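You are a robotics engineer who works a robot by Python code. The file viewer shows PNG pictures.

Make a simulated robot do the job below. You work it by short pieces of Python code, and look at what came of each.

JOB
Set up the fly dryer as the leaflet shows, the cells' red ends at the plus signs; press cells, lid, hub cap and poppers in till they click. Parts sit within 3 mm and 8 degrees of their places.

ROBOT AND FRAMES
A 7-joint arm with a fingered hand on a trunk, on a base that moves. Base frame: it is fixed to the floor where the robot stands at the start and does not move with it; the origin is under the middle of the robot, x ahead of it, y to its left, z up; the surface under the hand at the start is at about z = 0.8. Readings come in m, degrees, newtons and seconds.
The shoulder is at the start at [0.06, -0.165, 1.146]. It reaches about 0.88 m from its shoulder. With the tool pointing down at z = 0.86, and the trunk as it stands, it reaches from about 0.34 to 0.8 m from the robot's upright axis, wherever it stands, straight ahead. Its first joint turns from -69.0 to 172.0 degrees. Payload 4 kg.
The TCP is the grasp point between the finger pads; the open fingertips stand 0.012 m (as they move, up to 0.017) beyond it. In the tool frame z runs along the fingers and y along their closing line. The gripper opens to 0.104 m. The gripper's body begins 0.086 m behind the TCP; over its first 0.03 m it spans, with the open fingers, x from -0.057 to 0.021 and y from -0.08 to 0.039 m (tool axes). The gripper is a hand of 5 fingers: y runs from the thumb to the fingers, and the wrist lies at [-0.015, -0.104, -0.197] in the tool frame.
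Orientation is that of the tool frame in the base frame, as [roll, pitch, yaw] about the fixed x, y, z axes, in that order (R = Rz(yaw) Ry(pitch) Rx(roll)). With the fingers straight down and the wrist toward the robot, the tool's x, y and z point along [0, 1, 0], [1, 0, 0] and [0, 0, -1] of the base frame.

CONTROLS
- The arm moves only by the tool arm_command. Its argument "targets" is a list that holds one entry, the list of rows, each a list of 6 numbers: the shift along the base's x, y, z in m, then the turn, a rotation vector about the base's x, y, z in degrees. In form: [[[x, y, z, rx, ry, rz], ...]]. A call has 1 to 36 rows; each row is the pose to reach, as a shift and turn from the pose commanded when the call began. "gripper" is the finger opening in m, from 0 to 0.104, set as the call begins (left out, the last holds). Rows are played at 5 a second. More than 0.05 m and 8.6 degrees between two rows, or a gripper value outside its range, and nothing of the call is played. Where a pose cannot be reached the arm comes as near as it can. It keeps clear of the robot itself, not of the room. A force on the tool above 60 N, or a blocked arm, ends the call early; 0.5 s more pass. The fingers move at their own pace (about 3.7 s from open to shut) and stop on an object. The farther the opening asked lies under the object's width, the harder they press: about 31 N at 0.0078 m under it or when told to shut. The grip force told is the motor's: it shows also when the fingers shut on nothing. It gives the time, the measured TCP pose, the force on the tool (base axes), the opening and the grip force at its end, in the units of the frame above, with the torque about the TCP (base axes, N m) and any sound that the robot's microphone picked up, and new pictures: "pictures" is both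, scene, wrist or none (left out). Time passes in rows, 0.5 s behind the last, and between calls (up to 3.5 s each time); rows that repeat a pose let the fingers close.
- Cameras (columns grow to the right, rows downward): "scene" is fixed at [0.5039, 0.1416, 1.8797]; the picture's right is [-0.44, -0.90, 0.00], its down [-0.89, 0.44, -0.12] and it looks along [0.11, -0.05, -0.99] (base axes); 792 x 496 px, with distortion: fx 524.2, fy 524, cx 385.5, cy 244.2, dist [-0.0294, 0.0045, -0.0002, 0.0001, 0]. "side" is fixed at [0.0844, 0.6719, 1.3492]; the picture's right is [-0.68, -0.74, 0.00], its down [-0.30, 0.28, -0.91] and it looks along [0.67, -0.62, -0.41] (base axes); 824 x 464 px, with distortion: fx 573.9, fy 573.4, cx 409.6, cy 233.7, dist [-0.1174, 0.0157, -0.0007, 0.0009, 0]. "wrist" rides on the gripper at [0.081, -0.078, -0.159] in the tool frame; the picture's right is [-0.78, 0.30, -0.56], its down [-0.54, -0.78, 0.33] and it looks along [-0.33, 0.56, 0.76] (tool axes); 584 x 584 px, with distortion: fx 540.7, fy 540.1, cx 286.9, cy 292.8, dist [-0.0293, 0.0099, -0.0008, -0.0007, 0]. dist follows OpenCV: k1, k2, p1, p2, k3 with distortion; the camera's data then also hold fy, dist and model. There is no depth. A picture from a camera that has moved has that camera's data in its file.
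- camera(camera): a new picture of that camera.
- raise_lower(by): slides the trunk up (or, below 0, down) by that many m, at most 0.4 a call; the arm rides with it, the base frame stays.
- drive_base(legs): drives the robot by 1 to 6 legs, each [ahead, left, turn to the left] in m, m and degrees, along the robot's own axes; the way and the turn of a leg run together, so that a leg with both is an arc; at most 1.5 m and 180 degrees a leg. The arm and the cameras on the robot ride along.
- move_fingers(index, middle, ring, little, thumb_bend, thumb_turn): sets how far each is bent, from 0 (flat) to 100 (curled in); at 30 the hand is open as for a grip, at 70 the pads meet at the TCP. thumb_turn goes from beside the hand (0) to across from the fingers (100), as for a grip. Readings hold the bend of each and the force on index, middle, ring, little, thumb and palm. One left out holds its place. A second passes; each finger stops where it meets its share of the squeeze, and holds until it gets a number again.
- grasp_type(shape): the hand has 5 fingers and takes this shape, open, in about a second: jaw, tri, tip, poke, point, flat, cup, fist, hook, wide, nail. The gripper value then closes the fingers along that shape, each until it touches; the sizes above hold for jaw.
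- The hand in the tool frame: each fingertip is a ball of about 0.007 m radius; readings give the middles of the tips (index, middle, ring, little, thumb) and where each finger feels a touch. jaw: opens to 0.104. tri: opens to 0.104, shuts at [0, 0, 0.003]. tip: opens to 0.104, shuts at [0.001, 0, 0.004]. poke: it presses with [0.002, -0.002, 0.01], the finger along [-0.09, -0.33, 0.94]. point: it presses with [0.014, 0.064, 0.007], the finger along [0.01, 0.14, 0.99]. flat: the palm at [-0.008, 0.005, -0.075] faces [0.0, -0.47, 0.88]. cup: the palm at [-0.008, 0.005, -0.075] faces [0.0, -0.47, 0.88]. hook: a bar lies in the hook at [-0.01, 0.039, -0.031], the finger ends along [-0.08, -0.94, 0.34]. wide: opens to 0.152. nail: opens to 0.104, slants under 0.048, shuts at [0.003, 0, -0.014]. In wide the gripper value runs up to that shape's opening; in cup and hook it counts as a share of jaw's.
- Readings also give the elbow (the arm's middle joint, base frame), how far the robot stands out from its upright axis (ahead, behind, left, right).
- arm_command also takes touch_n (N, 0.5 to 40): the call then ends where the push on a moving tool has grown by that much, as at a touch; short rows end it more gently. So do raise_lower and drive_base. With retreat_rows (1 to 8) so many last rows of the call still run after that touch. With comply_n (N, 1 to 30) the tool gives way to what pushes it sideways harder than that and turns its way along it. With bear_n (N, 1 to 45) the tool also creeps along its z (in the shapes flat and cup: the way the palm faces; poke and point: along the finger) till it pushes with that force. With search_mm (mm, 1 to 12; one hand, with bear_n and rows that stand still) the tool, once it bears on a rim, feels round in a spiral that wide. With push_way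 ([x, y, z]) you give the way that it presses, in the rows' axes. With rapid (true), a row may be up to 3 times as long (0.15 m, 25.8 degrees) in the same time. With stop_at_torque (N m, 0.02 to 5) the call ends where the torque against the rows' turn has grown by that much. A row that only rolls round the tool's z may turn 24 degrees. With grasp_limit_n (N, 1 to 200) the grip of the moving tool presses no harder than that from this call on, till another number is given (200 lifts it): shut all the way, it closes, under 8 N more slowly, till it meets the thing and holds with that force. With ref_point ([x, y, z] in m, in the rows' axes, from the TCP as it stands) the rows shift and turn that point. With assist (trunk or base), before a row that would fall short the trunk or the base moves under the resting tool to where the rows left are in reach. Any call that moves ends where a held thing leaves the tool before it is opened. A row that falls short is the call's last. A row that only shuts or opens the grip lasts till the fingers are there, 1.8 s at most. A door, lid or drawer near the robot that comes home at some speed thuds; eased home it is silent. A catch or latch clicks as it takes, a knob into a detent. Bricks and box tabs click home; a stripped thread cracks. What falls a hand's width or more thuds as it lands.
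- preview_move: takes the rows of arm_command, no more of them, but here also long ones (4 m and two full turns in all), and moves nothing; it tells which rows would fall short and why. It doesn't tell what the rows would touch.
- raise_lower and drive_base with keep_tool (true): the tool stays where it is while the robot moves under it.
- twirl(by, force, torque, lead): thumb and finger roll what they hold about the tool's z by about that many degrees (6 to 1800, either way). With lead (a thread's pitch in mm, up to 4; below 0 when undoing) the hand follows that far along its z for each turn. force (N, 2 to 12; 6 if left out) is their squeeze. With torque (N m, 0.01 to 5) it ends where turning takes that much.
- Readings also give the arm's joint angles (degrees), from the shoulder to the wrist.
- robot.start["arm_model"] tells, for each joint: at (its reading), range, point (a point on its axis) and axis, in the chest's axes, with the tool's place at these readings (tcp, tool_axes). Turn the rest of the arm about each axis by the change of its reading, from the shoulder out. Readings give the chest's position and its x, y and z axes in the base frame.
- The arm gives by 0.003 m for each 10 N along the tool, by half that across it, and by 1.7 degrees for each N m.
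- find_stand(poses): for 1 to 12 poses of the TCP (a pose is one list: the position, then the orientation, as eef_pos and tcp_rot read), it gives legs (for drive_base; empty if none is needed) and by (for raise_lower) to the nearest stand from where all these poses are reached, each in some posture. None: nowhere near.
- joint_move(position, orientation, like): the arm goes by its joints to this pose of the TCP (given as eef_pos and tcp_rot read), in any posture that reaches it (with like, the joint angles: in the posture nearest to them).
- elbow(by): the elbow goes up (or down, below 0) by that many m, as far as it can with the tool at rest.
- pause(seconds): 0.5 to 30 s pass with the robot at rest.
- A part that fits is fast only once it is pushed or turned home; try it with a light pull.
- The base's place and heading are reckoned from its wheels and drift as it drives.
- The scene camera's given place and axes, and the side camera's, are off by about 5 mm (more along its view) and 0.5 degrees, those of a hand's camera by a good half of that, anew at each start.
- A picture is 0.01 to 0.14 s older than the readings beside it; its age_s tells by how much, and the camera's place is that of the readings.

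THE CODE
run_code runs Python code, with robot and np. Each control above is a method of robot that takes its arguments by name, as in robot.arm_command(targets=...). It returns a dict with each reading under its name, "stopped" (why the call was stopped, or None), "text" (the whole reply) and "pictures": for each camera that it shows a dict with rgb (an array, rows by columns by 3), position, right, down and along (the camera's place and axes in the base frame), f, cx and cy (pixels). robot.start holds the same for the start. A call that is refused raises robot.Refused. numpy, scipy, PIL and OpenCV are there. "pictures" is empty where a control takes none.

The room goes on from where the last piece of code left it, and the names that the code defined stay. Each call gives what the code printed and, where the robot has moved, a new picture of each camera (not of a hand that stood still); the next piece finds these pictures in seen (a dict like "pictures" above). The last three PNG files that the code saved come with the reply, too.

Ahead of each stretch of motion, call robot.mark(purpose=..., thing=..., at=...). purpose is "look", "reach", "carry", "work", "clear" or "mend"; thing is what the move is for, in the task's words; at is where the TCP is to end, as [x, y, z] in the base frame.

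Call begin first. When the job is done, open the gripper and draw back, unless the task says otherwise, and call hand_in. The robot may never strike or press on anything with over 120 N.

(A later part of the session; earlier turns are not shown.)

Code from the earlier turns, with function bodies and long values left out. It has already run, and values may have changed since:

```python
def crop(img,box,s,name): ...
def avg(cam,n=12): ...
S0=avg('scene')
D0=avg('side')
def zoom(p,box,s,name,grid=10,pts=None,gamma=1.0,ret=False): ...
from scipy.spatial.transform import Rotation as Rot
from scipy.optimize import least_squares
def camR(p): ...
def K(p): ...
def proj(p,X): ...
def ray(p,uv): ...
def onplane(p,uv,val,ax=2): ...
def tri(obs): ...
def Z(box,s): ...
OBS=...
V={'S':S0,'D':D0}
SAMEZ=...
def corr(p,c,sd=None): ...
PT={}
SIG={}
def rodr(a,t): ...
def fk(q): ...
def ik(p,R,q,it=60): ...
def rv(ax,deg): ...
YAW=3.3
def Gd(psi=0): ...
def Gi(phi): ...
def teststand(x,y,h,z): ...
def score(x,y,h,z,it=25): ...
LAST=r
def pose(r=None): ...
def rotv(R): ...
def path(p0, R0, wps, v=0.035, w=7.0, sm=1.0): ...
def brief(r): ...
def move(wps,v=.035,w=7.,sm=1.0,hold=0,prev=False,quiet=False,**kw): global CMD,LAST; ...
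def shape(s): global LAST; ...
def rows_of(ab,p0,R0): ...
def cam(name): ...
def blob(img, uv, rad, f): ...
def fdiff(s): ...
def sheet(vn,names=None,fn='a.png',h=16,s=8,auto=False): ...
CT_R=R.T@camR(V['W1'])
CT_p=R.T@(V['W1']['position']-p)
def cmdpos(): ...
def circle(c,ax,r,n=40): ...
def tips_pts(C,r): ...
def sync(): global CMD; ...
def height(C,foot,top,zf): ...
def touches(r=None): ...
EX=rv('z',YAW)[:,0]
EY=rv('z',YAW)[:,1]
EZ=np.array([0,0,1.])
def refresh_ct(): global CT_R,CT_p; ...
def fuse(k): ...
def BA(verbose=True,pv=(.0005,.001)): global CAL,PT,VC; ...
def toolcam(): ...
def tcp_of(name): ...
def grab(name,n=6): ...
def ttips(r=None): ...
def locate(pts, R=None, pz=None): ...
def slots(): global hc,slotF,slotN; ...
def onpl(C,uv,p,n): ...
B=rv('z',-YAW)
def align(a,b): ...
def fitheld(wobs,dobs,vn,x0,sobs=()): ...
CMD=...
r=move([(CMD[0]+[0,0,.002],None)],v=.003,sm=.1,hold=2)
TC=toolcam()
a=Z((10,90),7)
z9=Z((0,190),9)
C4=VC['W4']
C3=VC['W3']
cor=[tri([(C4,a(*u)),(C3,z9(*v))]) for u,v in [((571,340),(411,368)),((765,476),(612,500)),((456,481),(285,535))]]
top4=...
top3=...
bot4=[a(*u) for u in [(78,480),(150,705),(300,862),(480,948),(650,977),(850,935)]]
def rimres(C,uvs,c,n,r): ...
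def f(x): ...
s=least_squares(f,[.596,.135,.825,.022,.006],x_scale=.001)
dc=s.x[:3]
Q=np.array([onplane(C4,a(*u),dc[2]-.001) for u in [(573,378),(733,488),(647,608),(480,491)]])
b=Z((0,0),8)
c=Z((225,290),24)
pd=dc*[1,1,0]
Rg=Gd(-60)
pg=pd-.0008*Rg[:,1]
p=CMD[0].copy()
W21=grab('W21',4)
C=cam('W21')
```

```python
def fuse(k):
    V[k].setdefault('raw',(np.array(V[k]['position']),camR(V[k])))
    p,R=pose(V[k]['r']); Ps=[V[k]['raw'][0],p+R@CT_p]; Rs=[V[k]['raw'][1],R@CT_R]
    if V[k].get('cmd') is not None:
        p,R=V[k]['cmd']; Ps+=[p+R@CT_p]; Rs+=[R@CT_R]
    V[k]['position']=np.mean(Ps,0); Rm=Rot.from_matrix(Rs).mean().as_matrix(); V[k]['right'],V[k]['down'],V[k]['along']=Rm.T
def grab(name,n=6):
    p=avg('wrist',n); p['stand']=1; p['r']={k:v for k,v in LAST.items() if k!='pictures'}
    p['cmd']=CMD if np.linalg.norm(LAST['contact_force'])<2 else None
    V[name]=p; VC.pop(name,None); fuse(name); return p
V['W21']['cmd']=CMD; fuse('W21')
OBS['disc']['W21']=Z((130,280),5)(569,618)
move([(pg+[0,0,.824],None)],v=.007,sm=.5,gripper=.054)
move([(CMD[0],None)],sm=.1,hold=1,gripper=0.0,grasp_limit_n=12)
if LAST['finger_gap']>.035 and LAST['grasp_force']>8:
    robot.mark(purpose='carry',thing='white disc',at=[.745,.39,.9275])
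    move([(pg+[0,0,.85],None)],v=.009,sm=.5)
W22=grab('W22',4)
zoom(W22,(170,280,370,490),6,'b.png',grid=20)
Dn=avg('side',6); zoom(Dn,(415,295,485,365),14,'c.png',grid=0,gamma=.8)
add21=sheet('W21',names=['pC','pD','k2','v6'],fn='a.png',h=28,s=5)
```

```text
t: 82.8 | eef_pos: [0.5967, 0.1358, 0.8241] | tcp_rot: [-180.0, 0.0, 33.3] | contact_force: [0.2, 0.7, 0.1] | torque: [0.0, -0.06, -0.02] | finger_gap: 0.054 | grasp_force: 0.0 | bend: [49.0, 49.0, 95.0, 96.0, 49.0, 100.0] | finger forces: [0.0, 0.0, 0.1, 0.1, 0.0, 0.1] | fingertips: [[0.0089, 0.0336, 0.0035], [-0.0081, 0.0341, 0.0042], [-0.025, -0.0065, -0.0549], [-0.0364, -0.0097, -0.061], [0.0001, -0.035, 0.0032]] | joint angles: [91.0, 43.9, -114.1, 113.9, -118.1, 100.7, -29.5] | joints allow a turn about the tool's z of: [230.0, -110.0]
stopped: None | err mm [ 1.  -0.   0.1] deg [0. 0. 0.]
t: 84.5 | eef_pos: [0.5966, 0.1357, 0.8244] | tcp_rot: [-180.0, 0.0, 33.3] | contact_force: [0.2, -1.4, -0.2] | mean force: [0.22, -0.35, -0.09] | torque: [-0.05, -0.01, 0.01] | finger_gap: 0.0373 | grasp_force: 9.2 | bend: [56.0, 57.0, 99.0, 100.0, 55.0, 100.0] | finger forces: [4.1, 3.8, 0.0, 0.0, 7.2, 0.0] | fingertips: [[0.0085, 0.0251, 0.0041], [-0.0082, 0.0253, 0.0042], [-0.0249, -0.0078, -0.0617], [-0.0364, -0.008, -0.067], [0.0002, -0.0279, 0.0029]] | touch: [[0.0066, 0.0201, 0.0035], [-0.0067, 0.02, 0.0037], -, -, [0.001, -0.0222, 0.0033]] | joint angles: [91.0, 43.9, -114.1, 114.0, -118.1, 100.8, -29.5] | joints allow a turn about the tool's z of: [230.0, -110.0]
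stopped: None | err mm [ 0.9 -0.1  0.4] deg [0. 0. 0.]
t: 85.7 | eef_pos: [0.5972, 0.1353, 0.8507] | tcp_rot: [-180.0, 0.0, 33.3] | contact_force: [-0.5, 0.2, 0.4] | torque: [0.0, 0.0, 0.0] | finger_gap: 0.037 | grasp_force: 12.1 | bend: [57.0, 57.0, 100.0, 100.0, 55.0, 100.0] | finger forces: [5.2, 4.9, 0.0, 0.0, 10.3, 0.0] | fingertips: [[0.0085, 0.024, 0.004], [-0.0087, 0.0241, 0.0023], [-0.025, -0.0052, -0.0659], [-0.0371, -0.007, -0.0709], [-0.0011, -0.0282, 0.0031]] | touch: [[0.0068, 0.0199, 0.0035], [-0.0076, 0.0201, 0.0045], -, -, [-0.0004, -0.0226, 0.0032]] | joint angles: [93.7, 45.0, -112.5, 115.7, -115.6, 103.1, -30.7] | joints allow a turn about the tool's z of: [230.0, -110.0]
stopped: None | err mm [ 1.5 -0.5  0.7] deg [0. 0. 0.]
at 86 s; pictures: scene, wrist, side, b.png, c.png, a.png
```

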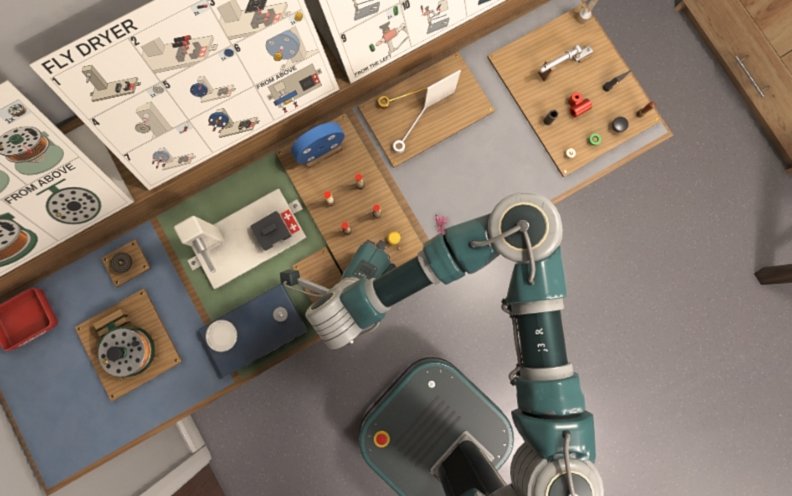

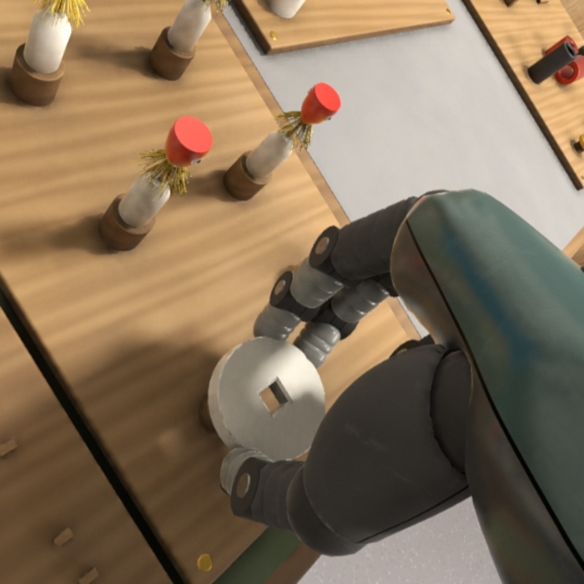

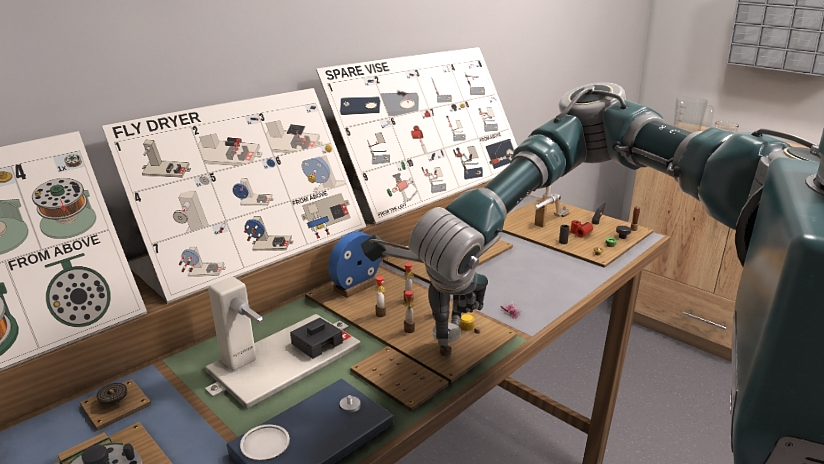

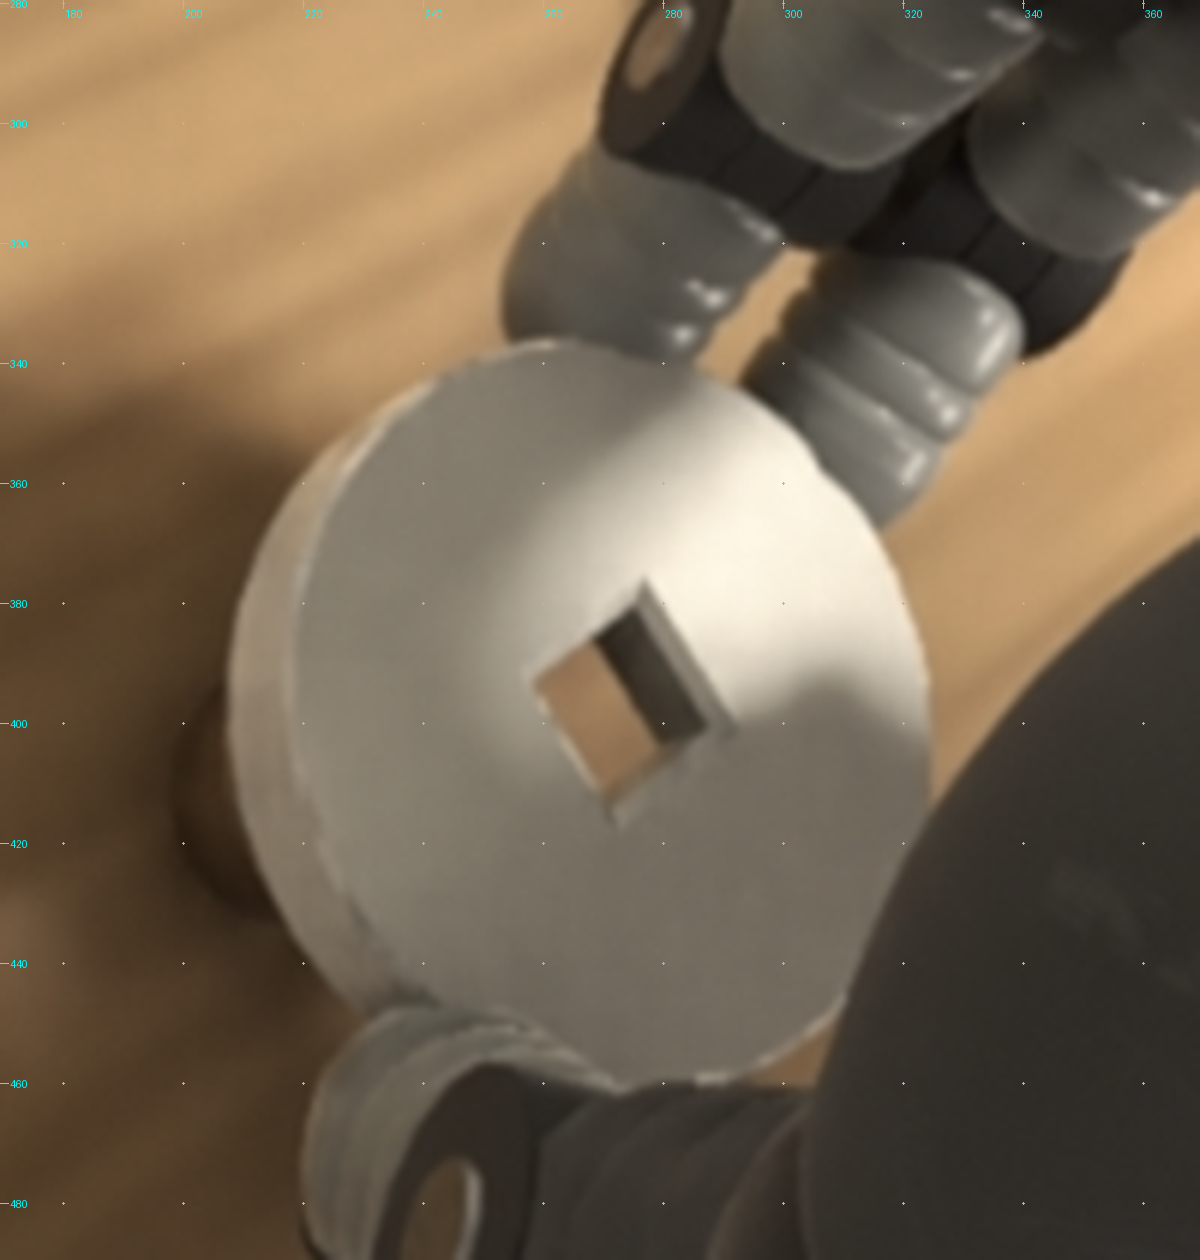

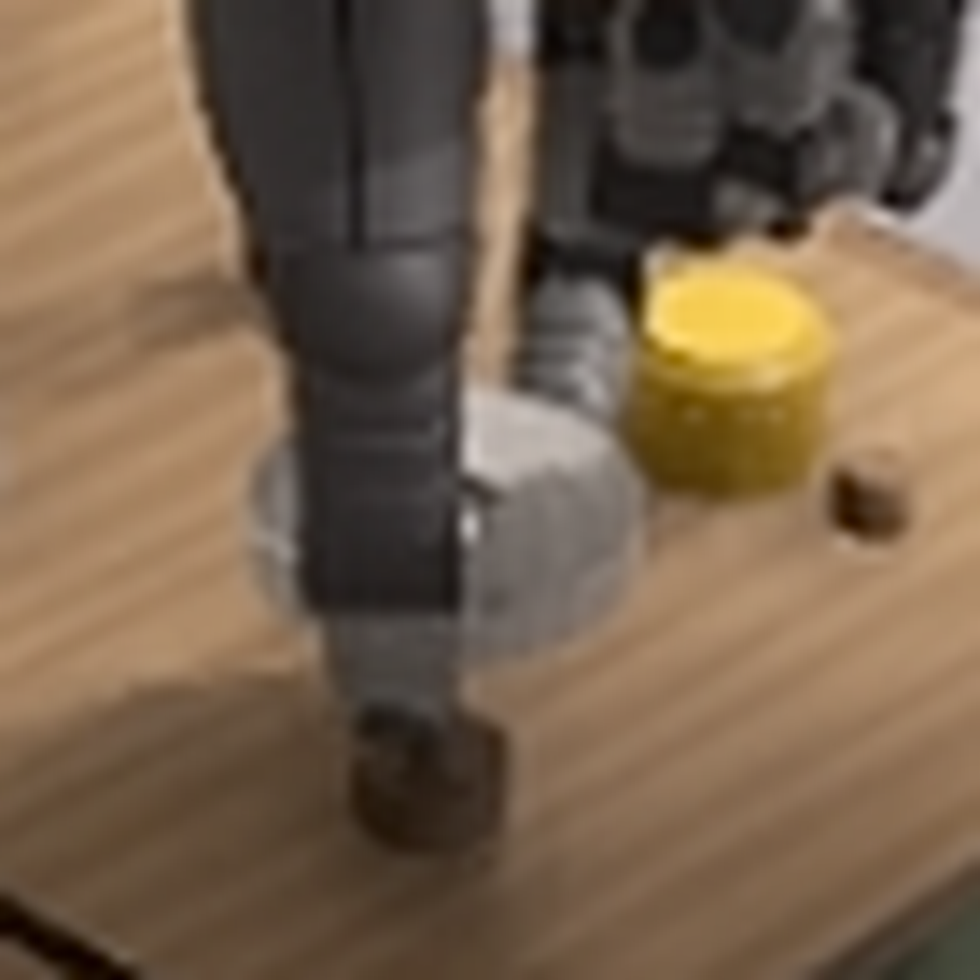

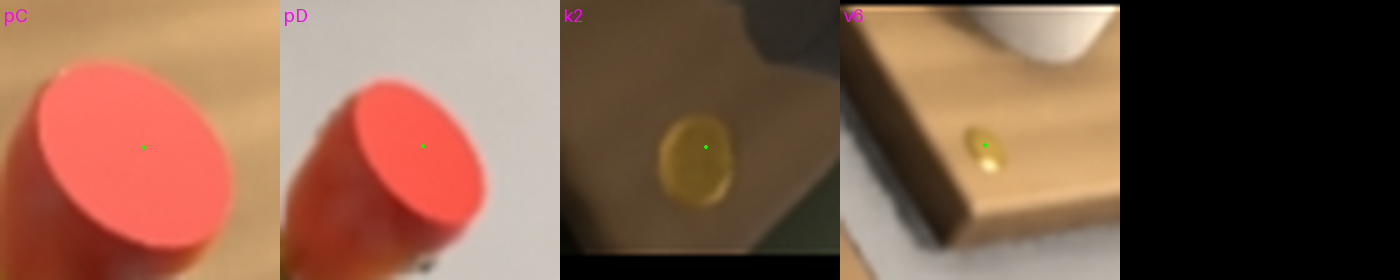

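```python
add21(pC=(137,155),pD=(420,152),k2=(697,161),v6=(986,149))
DR0=Gd(-60).T@rv('z',YAW)@np.diag([1,-1,-1.])  # disc axes in the tool frame when picked (z into the disc)
def fitdisc(top,bot,corners,img=None,fn='a.png'):
    TC=toolcam()
    def geo(x):
        R=Rot.from_rotvec(x[3:]).as_matrix()@DR0; return x[:3],R
    def f(x):
        c,R=geo(x); n=R[:,2]; r=list(np.array(rimres(TC,top,c,n,.022))/.0002)+list(np.array(rimres(TC,bot,c+.008*n,n,.022))/.0002)
        for u,h,dz in corners:
            Q=proj(TC,[c+R@[sx*h,sy*h,dz] for sx in(-1,1) for sy in(-1,1)]); e=Q-u; r+=list(e[np.linalg.norm(e,axis=1).argmin()]/.5)
        return np.r_[r,((c+.004*n)[2]-.0036)/.0007]
    s=least_squares(f,[0,-.001,0,0,0,0],x_scale=.001); c,R=geo(s.x); print('disc',c,np.degrees(s.x[3:]),np.round(s.fun,1))
    if img is not None:
        zoom(img,(170,280,370,490),6,fn,grid=0,pts=np.vstack([proj(TC,circle(c,R[:,2],.022)),proj(TC,circle(c+.008*R[:,2],R[:,2],.022)),proj(TC,[c+R@[sx*.00435,sy*.00435,.001] for sx in(-1,1) for sy in(-1,1)])]))
    return c,Rot.from_rotvec(s.x[3:]).as_matrix()
z6=Z((170,280),6)
top=[z6(*u) for u in [(550,339),(680,363),(800,437),(880,535),(922,650),(932,770),(845,1012),(760,1065),(700,1084),(440,375),(290,620),(287,720)]]
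bot=[z6(*u) for u in [(270,520),(238,605),(228,710),(240,820),(285,928),(350,1012)]]
dp,dR=fitdisc(top,bot,[(z6(638,603),.00435,.001),(z6(708,726),.00435,.001),(z6(534,683),.00435,.001),(z6(605,806),.00435,.001),(z6(646,573),.0054,0),(z6(741,730),.0054,0),(z6(617,830),.0054,0)],W22)
if np.linalg.norm(rotv(dR))<14:
    Ri=Gi(60)@dR.T; sh=PT['shaft']; pre=sh-.065*EX-Ri@dp
    from scipy.spatial.transform import Slerp
    def between(Ra,Rb,t): return Slerp([0,1],Rot.from_matrix([Ra,Rb]))(t).as_matrix()
    wps=[((.60,.21,.905),between(Rg,Ri,.3)),(pre,Ri)]
    move(wps,prev=True)
```

```text
disc [-0.0009 -0.0007 -0.0009] [ 0.0062 -1.5584  0.9187] [ 0.3 -1.5 -0.6  0.9 -0.3 -1.3  1.6 -0.4 -0.7  0.1  0.   0.6  0.7  0.1 -0.7  0.4  0.7  1.  -1.9  0.4  0.4  0.9 -1.2 -1.3  1.4  0.5 -0.7  1.2 -0.6  0.5 -0.6
 -0.1 -0.7]
20 rows; every row is in reach
fingertips at the last pose, as now bent (base frame): [[0.645, 0.362, 0.911], [0.644, 0.378, 0.902], [0.575, 0.404, 0.918], [0.569, 0.414, 0.913], [0.643, 0.397, 0.951]]
at 86 s; pictures: scene, wrist, side, a.png
```

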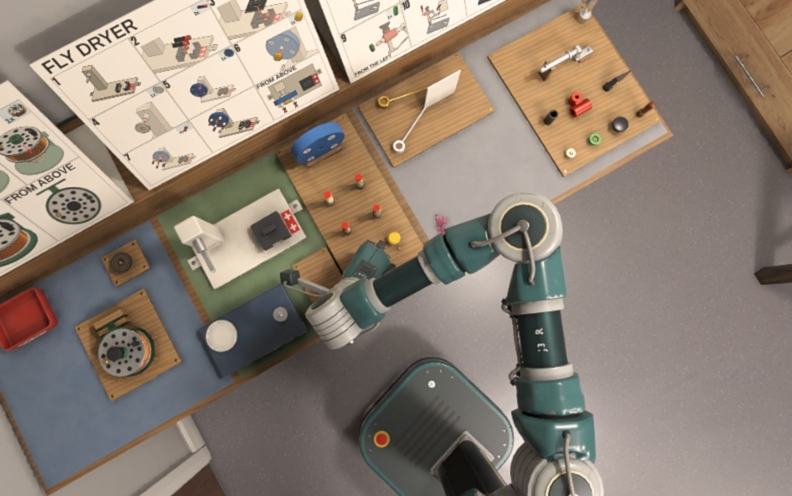

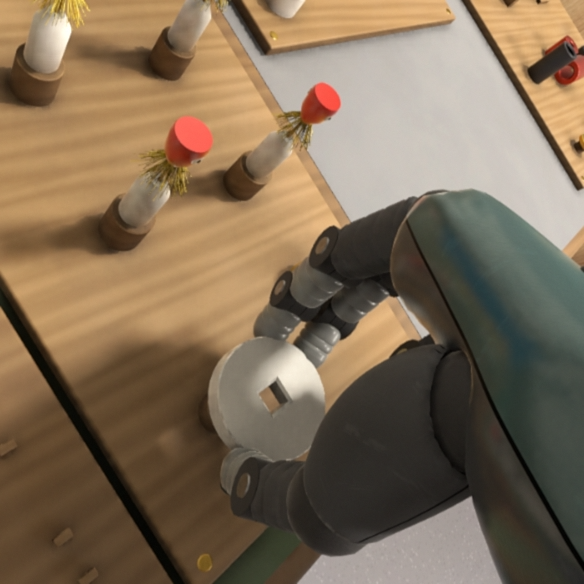

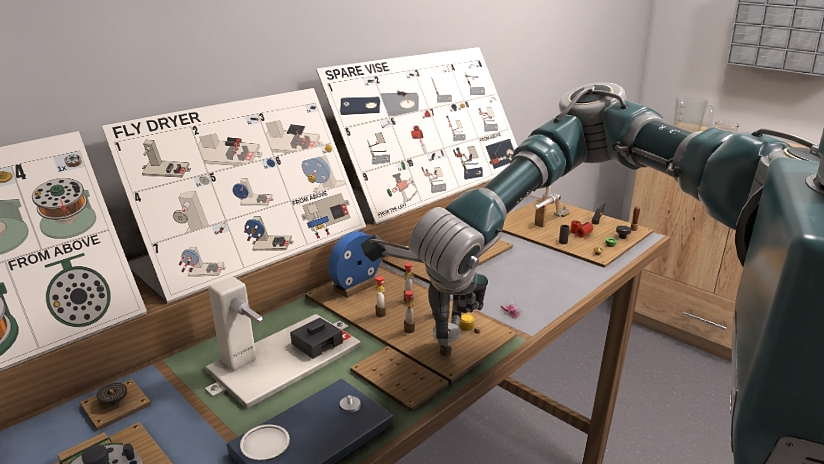

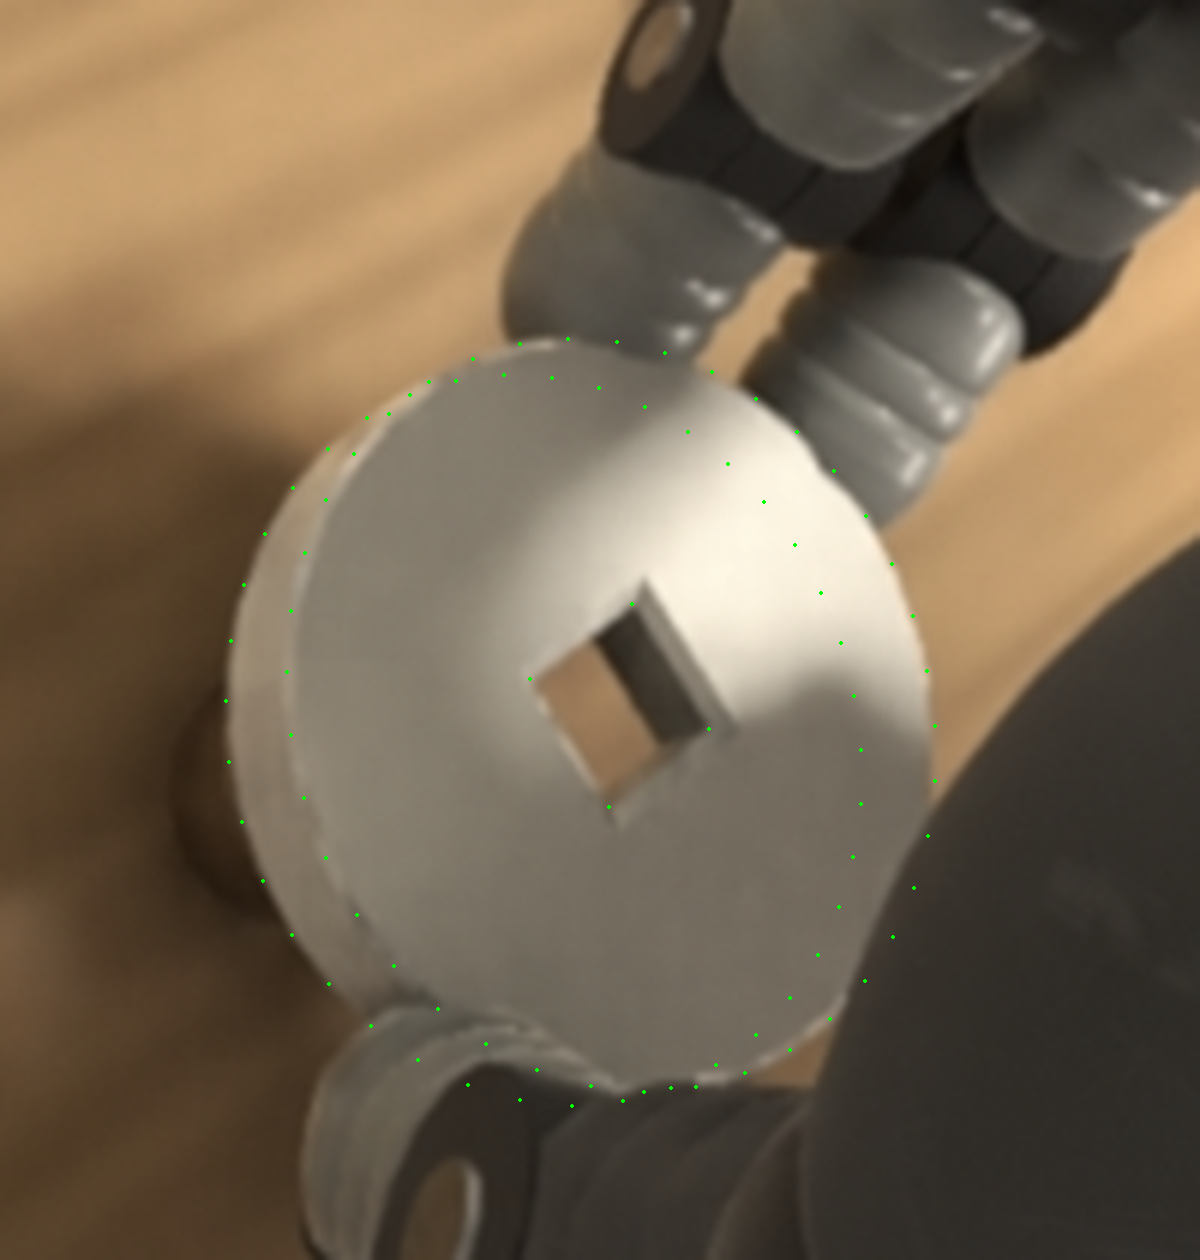

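```python
HANDPTS=np.array([[-.015,-.104,-.197],[.081,-.078,-.159],[-.058,.05,-.03],[.02,.055,-.04],[-.058,.04,-.09],[.02,-.08,-.11],[-.058,-.08,-.11]])
def lowest(wps,**k):
    ab=path(*CMD,wps,**k); Pp=np.array([p+HANDPTS@R.T for p,R in ab]); print('lowest z of wrist, cam, knuckles..',Pp[:,:,2].min(0),'max x',Pp[:,:,0].max(0)); return Pp[:,:,2].min(0)
lo=lowest(wps)
if lo[0]>.93 and lo.min()>.85:
    move(wps,sm=1)
W23=grab('W23',6); C=cam('W23')
def sq(c,h,R=None):
    R=rv('z',YAW) if R is None else R; return np.array([c+R@[0,a*h,b*h] for a,b in((1,1),(-1,1),(-1,-1),(1,-1))])
zoom(W23,(70,320,270,520),6,'a.png',grid=20,pts=proj(C,np.vstack([sq(sh,.004),sq(sh+.047*EX,.004)])))
zoom(W23,(170,280,370,490),6,'b.png',grid=0,pts=proj(TC,circle(dp,dR[:,2],.022)))
```

```text
lowest z of wrist, cam, knuckles.. [1.0062 1.0142 0.8531 0.8899 0.862  0.9637 0.9618] max x [0.5242 0.6199 0.6106 0.6415 0.5667 0.5682 0.5269]
t: 90.2 | eef_pos: [0.6405, 0.3823, 0.929] | tcp_rot: [-89.4, -31.0, -87.9] | contact_force: [-1.0, 0.6, -0.4] | torque: [0.01, 0.01, -0.02] | finger_gap: 0.0367 | grasp_force: 11.5 | bend: [57.0, 57.0, 100.0, 100.0, 55.0, 100.0] | finger forces: [5.4, 5.1, 0.0, 0.1, 10.6, 0.0] | fingertips: [[0.0085, 0.024, 0.004], [-0.0087, 0.0241, 0.0023], [-0.025, -0.0052, -0.0659], [-0.0371, -0.007, -0.0709], [0.0002, -0.0273, 0.0035]] | touch: [[0.007, 0.02, 0.0038], [-0.0089, 0.0201, 0.0039], -, -, [0.0004, -0.0222, 0.0027]] | joint angles: [88.3, 3.6, -112.4, 91.4, -137.9, 107.0, 93.5] | joints allow a turn about the tool's z of: [60.0, -60.0]
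stopped: None | err mm [ 0.1 -0.   1.7] deg [-0.1   0.27  0.45]
at 90 s; pictures: scene, wrist, side, a.png, b.png
```

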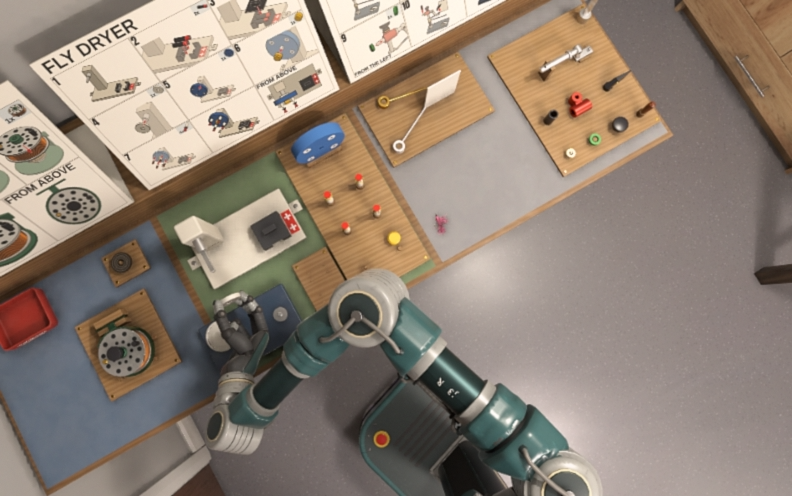

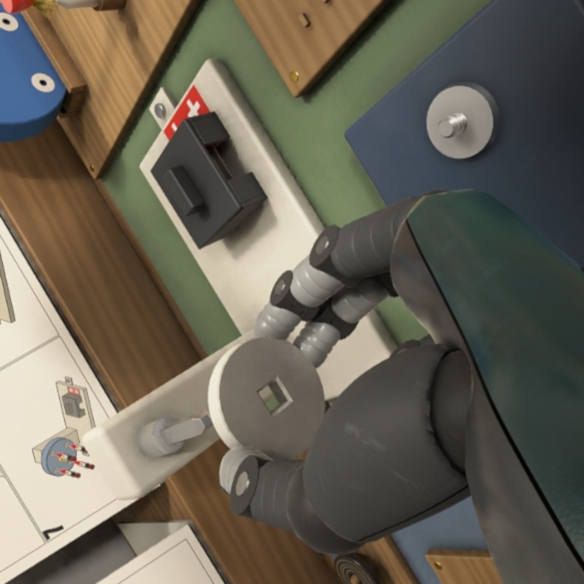

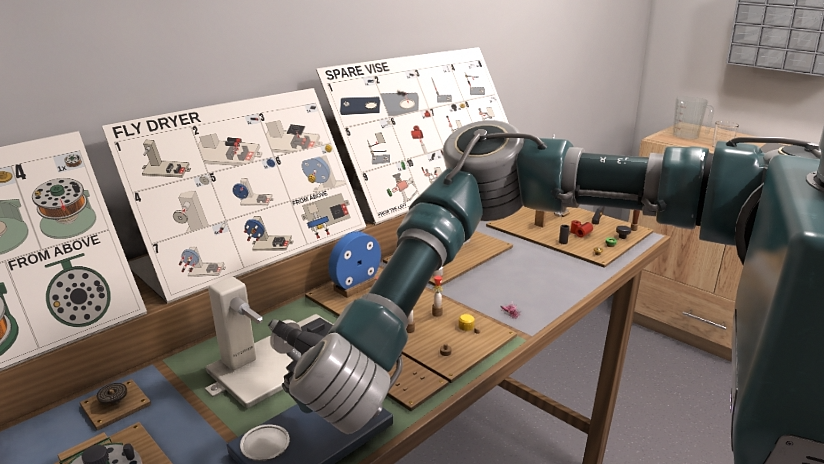

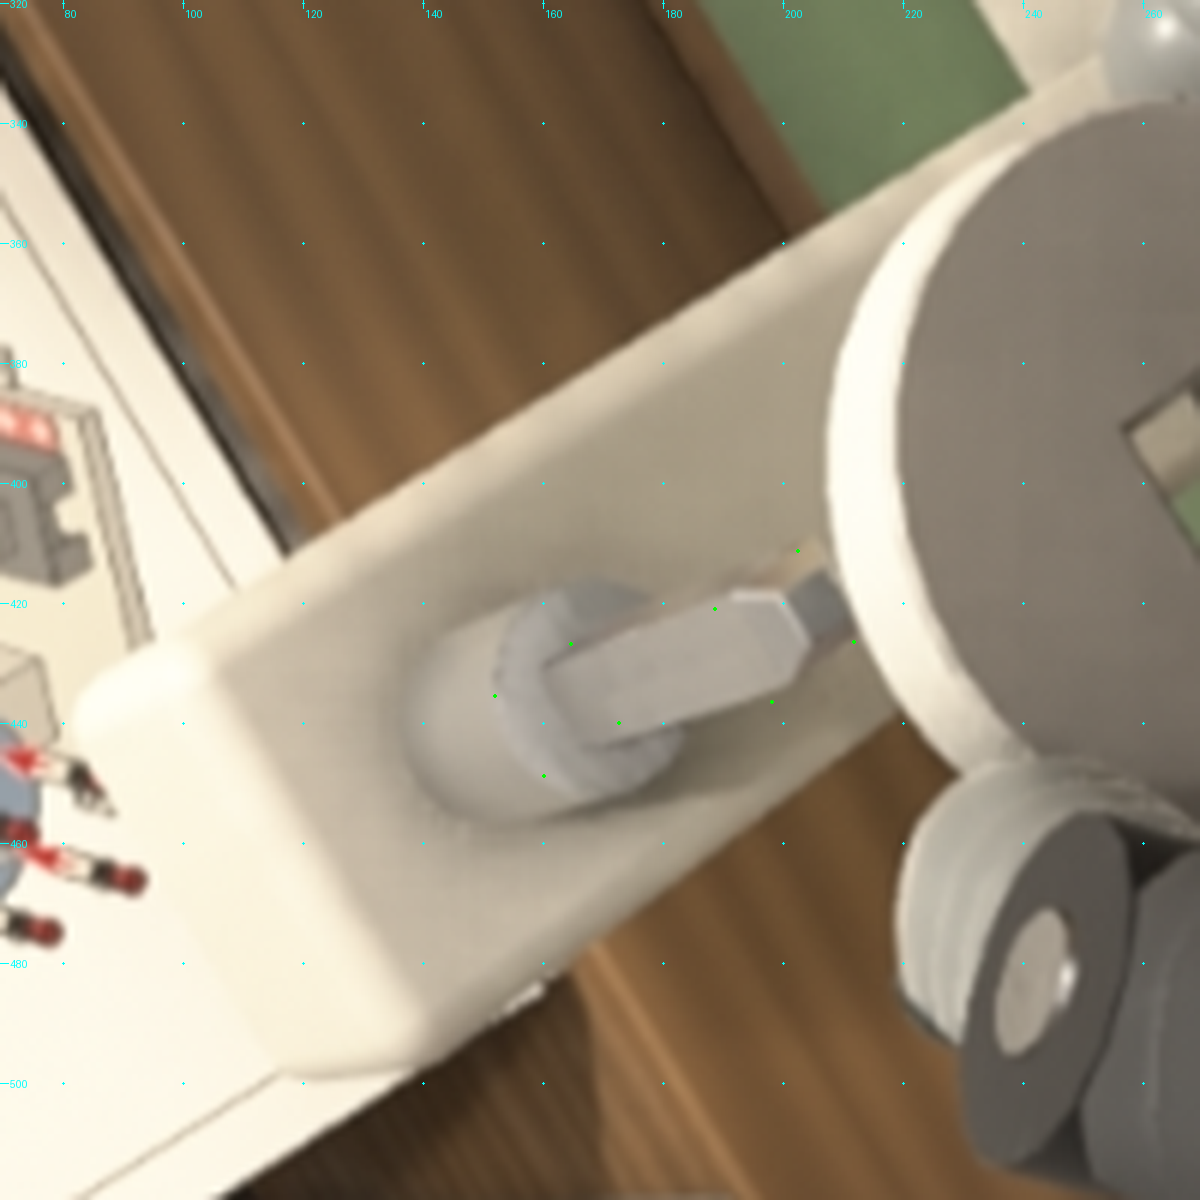

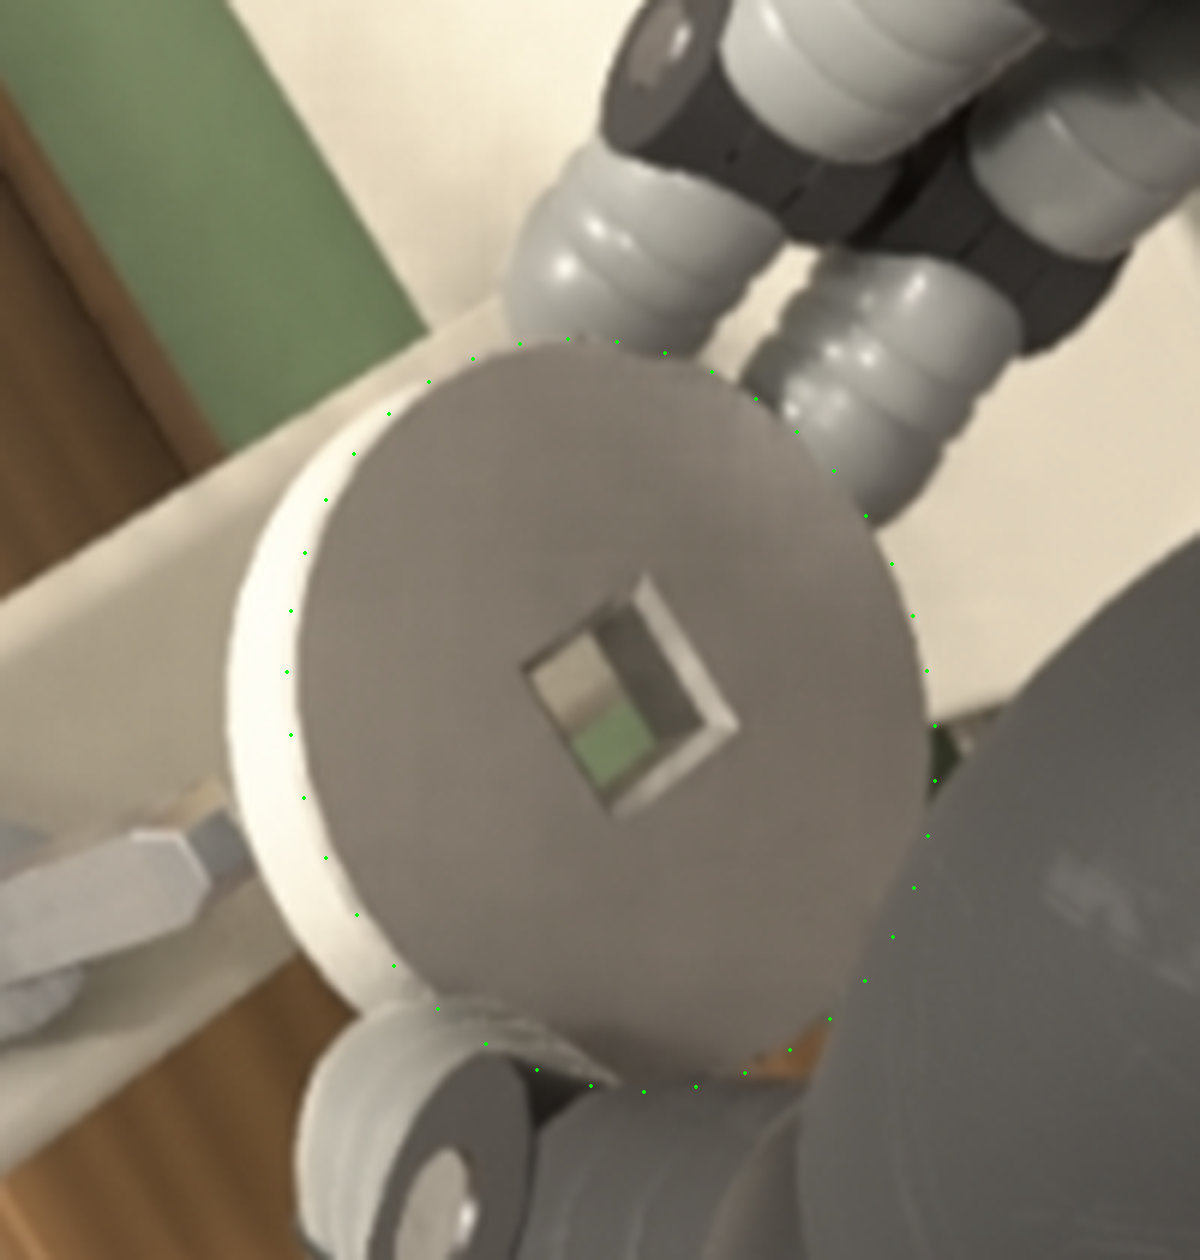

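```python
add23=sheet('W23',names=['c2','k3','wBL','wBR','scrR','redN','bNR','bFR'],fn='a.png',h=16,s=8)
zoom(W23,(140,395,230,465),14,'b.png',grid=10)
zoom(S0,(185,230,225,280),22,'c.png',grid=5)
```

```text
at 90 s; pictures: a.png, b.png, c.png
```

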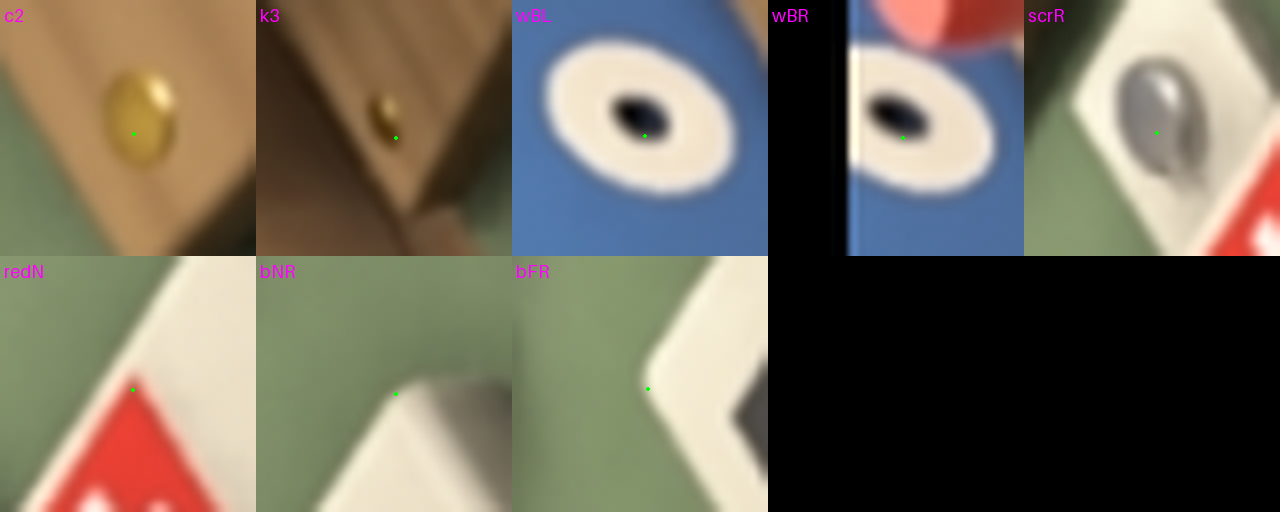

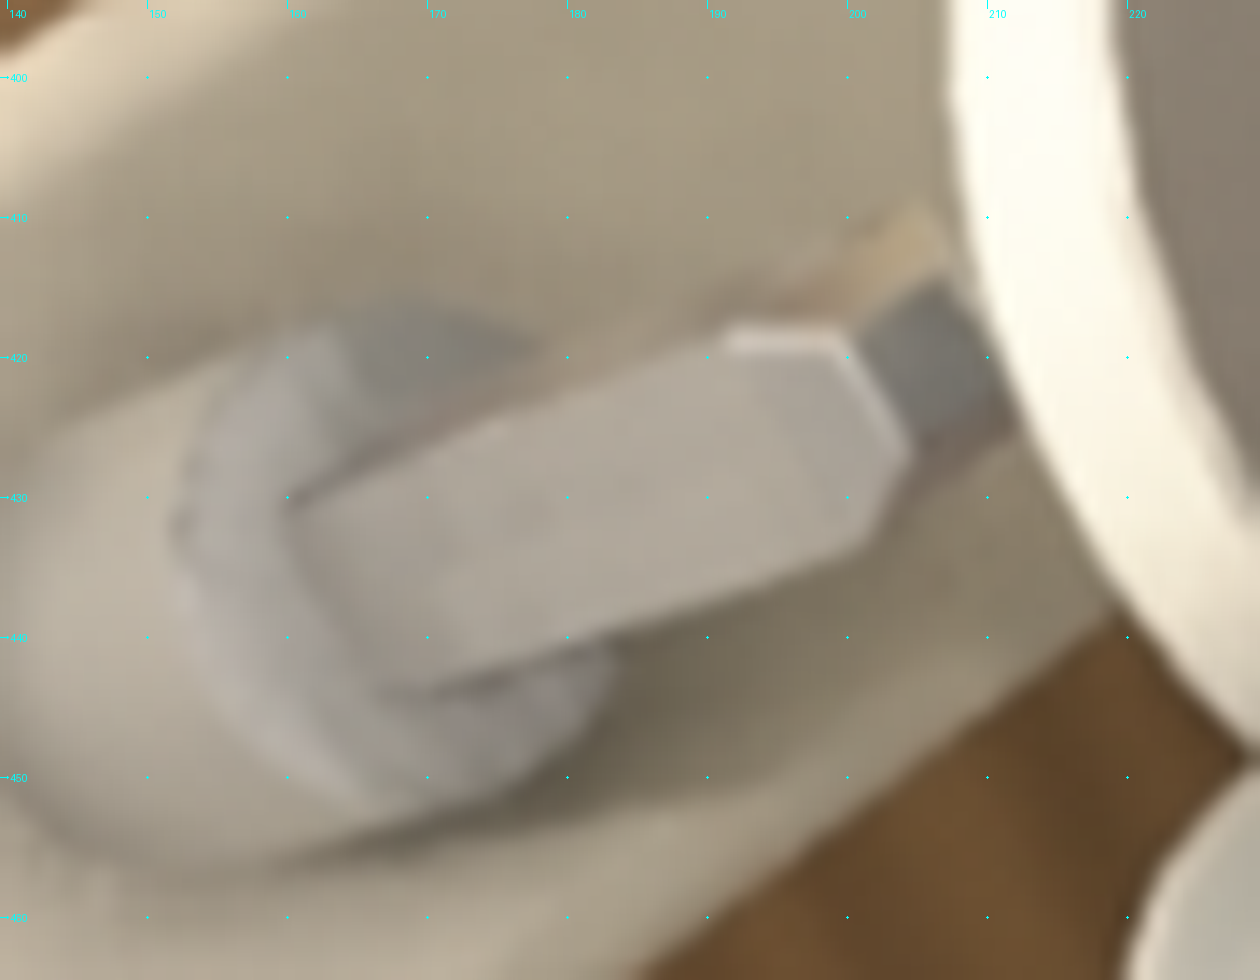

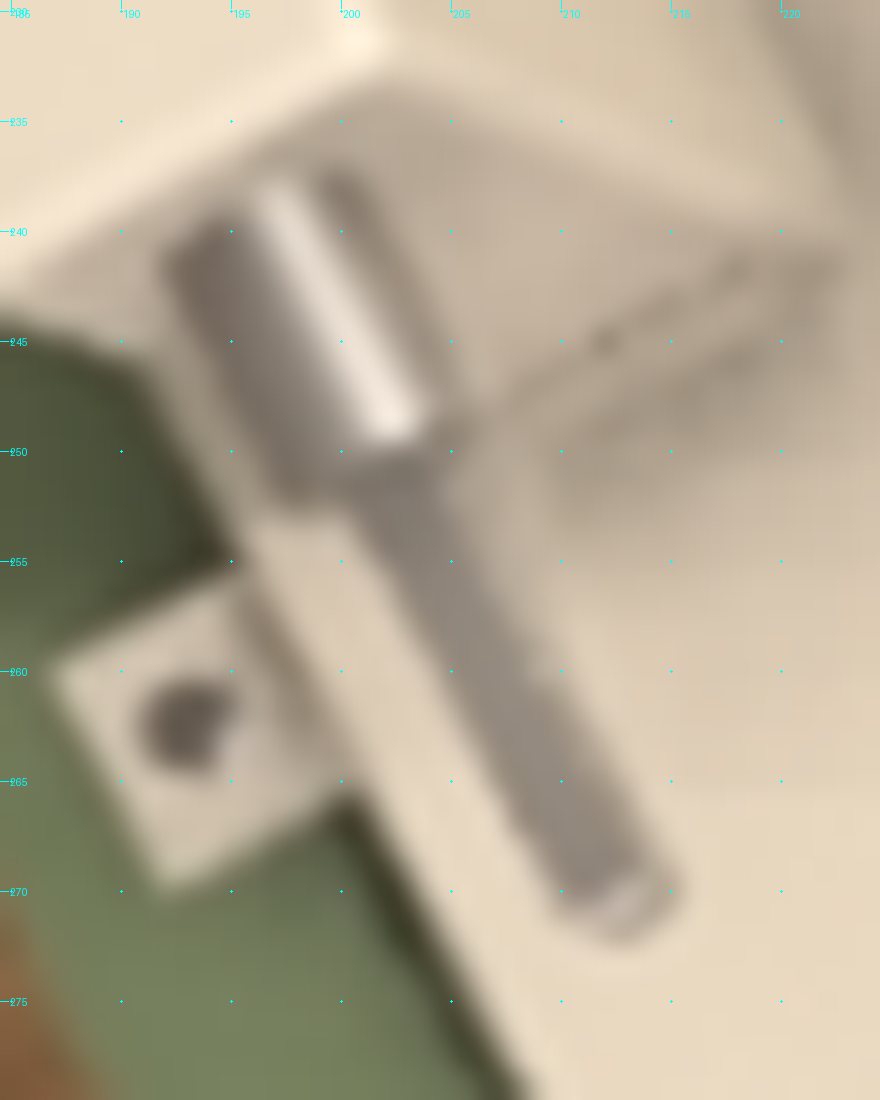

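```python
add23(c2=(140,117),k3=(384,118),wBL=(641,118),wBR=(899,117),redN=(134,371))
z14=Z((140,395),14); z5=Z((120,270),5); b=Z((0,0),8); c=Z((225,290),24); s22=Z((185,230),22)
for k,u in {'hFL':(433,180),'hNL':(132,840),'hNLi':(351,946),'hNRi':(630,1082),'hNR':(815,1171)}.items(): OBS[k]['W19']=z5(*u)
OBS['rTR']={'W23':z14(280,510),'W19':b(263,272)}
OBS['rTL']={'W23':z14(385,700),'D':c(402,440)}
OBS['shaft']={'W23':z14(925,363),'S':s22(628,918),'D':c(845,745)}
SIG.update(rTR=1.5,rTL=2,shaft=1.5); SAMEZ.append(['rTR','rTL'])
BA(verbose=['shaft','rTR','rTL','wTL','wTR','wBL','wBR','pA','pB','pC','pD','cap','c1','scrL','scrR']); TC=toolcam(); C=VC['W23']
rBR=onpl(VC['W19'],b(205,488),PT['rTR'],EY); print('rBR',rBR)
root=(PT['rTL']+rBR)/2; print('root',root,B@(root-PT['shaft']))
tip=onplane(C,z14(925,363),root[2]); print('tip',tip,B@(root-tip))
for u in [(720,338),(865,548)]: print('taper start',B@(onplane(C,z14(*u),PT['rTR'][2])-tip))
for k1,k2 in [('scrL','scrR'),('hNL','hNR'),('hFL','hFR'),('wTL','wTR'),('k2','k1'),('k3','k4')]:
    d=PT[k1]-PT[k2]; print(k1,np.degrees(np.arctan2(-d[0],d[1])))
z6=Z((170,280),6)
top=[z6(*u) for u in [(550,340),(680,358),(800,433),(878,530),(921,650),(930,770),(790,1040),(730,1072),(440,378),(325,510),(297,620),(297,740),(335,880),(400,975)]]
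bot=[z6(*u) for u in [(270,518),(237,605),(226,710),(238,820),(283,925),(345,1000)]]
dp,dR=fitdisc(top,bot,[(z6(633,597),.00435,.001),(z6(706,721),.00435,.001),(z6(529,676),.00435,.001),(z6(602,795),.00435,.001),(z6(645,569),.0054,0),(z6(741,726),.0054,0),(z6(614,822),.0054,0),(z6(517,665),.0054,0)])
pt,Rt=tcp_of('W23'); print('tcp',pt,'cmd',CMD[0],rotv(Rt@CMD[1].T))
print('front of hole - tip',B@(pt+Rt@(dp+.008*dR[:,2])-tip),'rot err',B@rotv(Rt@dR@Gi(60).T))
```

```text
cost 70.9 n 312 W [ 1.9317 -1.0632  3.5906] [-0.2355 -0.2286 -0.1093]
{'W0': [0.1, -0.0, -0.1], 'W1': [-0.1, -0.1, 0.1], 'W2': [-0.6, 0.1, -0.5], 'W3': [-0.3, -0.0, -0.4], 'W4': [0.3, -0.2, 0.4], 'W5': [0.3, 0.0, -0.0], 'W8': [0.5, 0.4, -0.1], 'W10': [-0.0, 0.2, -0.2], 'W12': [-0.5, -0.4, 0.3], 'W13': [0.2, -0.3, 0.2], 'W16': [-0.1, 0.5, -0.1], 'W19': [-0.1, 0.1, -0.3], 'W21': [0.4, -0.4, 0.4], 'W23': [-0.1, 0.2, 0.4]}
scrR [0.7773 0.2091 0.8063] [0.3 0.3 0.6] {'S': [0.3, 0.1], 'D': [0.1, -0.3], 'W1': [0.0, 0.4], 'W2': [0.1, -0.0], 'W5': [-0.5, 0.3]}
scrL [0.7632 0.4477 0.8062] [0.6 0.5 0.6] {'S': [0.2, 0.2], 'D': [-0.1, -0.2]}
shaft [0.704  0.3875 0.925 ] [0.7 0.4 0.6] {'W23': [-0.1, 0.1], 'S': [-0.1, -0.1], 'D': [0.2, 0.2]}
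wTL [0.8445 0.1371 0.8905] [0.4 0.4 0.5] {'S': [0.0, -0.1], 'D': [-0.0, -0.1], 'W1': [-0.2, 0.1], 'W2': [-0.0, -0.1]}
wTR [0.8476 0.0832 0.8905] [0.4 0.4 0.5] {'S': [0.0, -0.1], 'D': [-0.0, -0.0], 'W1': [-0.2, 0.1], 'W2': [-0.0, -0.0]}
wBL [0.8444 0.137  0.8365] [0.4 0.4 0.5] {'S': [0.0, -0.0], 'D': [-0.1, 0.0], 'W1': [-0.2, 0.1], 'W2': [-0.0, -0.1], 'W23': [-0.0, -0.1]}
wBR [0.8476 0.0831 0.8364] [0.4 0.4 0.5] {'S': [-0.1, 0.0], 'D': [-0.0, 0.0], 'W1': [-0.1, 0.2], 'W2': [-0.1, -0.1], 'W23': [-0.2, -0.0]}
pA [0.7512 0.1396 0.8813] [0.3 0.3 0.5] {'S': [-0.0, -0.0], 'D': [-0.0, 0.2], 'W1': [0.3, -0.5], 'W2': [0.3, 0.1], 'W5': [0.0, 0.0]}
pB [0.7554 0.0697 0.8813] [0.3 0.4 0.5] {'S': [0.1, -0.1], 'D': [-0.1, 0.3], 'W1': [0.2, -0.3], 'W2': [0.1, 0.3], 'W5': [0.1, -0.1]}
pC [0.6813 0.1355 0.8814] [0.3 0.3 0.4] {'S': [-0.0, 0.2], 'D': [0.1, 0.3], 'W1': [0.1, -0.2], 'W2': [-0.1, 0.1], 'W5': [0.0, -0.2], 'W21': [0.1, -0.0]}
pD [0.6854 0.0658 0.8814] [0.3 0.3 0.4] {'S': [-0.0, -0.1], 'D': [0.1, 0.5], 'W1': [0.2, -0.1], 'W5': [0.1, 0.1], 'W21': [-0.0, 0.0]}
cap [0.6242 0.0576 0.8262] [0.4 0.4 0.7] {'S': [-0.6, 0.1], 'D': [-0.0, 0.0], 'W1': [0.2, 0.3]}
c1 [0.6646 0.1975 0.8082] [0.2 0.2 0.4] {'S': [0.2, 0.2], 'D': [-0.1, -0.3], 'W2': [0.1, 0.2], 'W3': [0.3, 0.3], 'W4': [-0.2, -0.1]}
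rTR [0.7472 0.3857 0.9288] [0.7 0.4 0.6] {'W23': [-0.4, -0.2], 'W19': [-0.1, -0.0]}
rTL [0.7463 0.3935 0.9289] [1.2 0.5 0.6] {'W23': [0.5, -0.5], 'D': [-0.3, -0.2]}
rBR [0.7474 0.3857 0.9207]
root [0.7469 0.3896 0.9248] [ 0.0429 -0.0004 -0.0002]
tip [0.7042 0.3875 0.9248] [ 0.0427 -0.0004  0.    ]
taper start [ 0.0032 -0.0041  0.004 ]
taper start [0.0022 0.0039 0.004 ]
scrL 3.370890699095156
hNL 3.3952443529203857
hFL 3.559558227228328
wTL 3.304930160052282
k2 3.5106962773787314
k3 3.4105052422293083
disc [-0.0011 -0.0002  0.0002] [-1.1135 -0.4658  0.8427] [-1.6 -1.9 -0.9  0.8  0.3 -0.1 -0.2  0.2 -1.4 -0.8 -1.6 -1.1  0.8  0.8  0.3  0.2  0.1  1.5  1.5  0.5 -0.3  0.8  0.2  1.   0.3 -0.5  1.6  2.6 -0.4  1.1 -1.5
  0.4 -0.5  1.2 -0.2  0.1  0.9]
tcp [0.6412 0.3824 0.928 ] cmd [0.6404 0.3823 0.9273] [-0.0437  0.1862  0.262 ]
front of hole - tip [-0.0549 -0.0007  0.0028] rot err [-0.0972  0.6001 -1.2478]
at 90 s; pictures: none, as the robot has not moved
```

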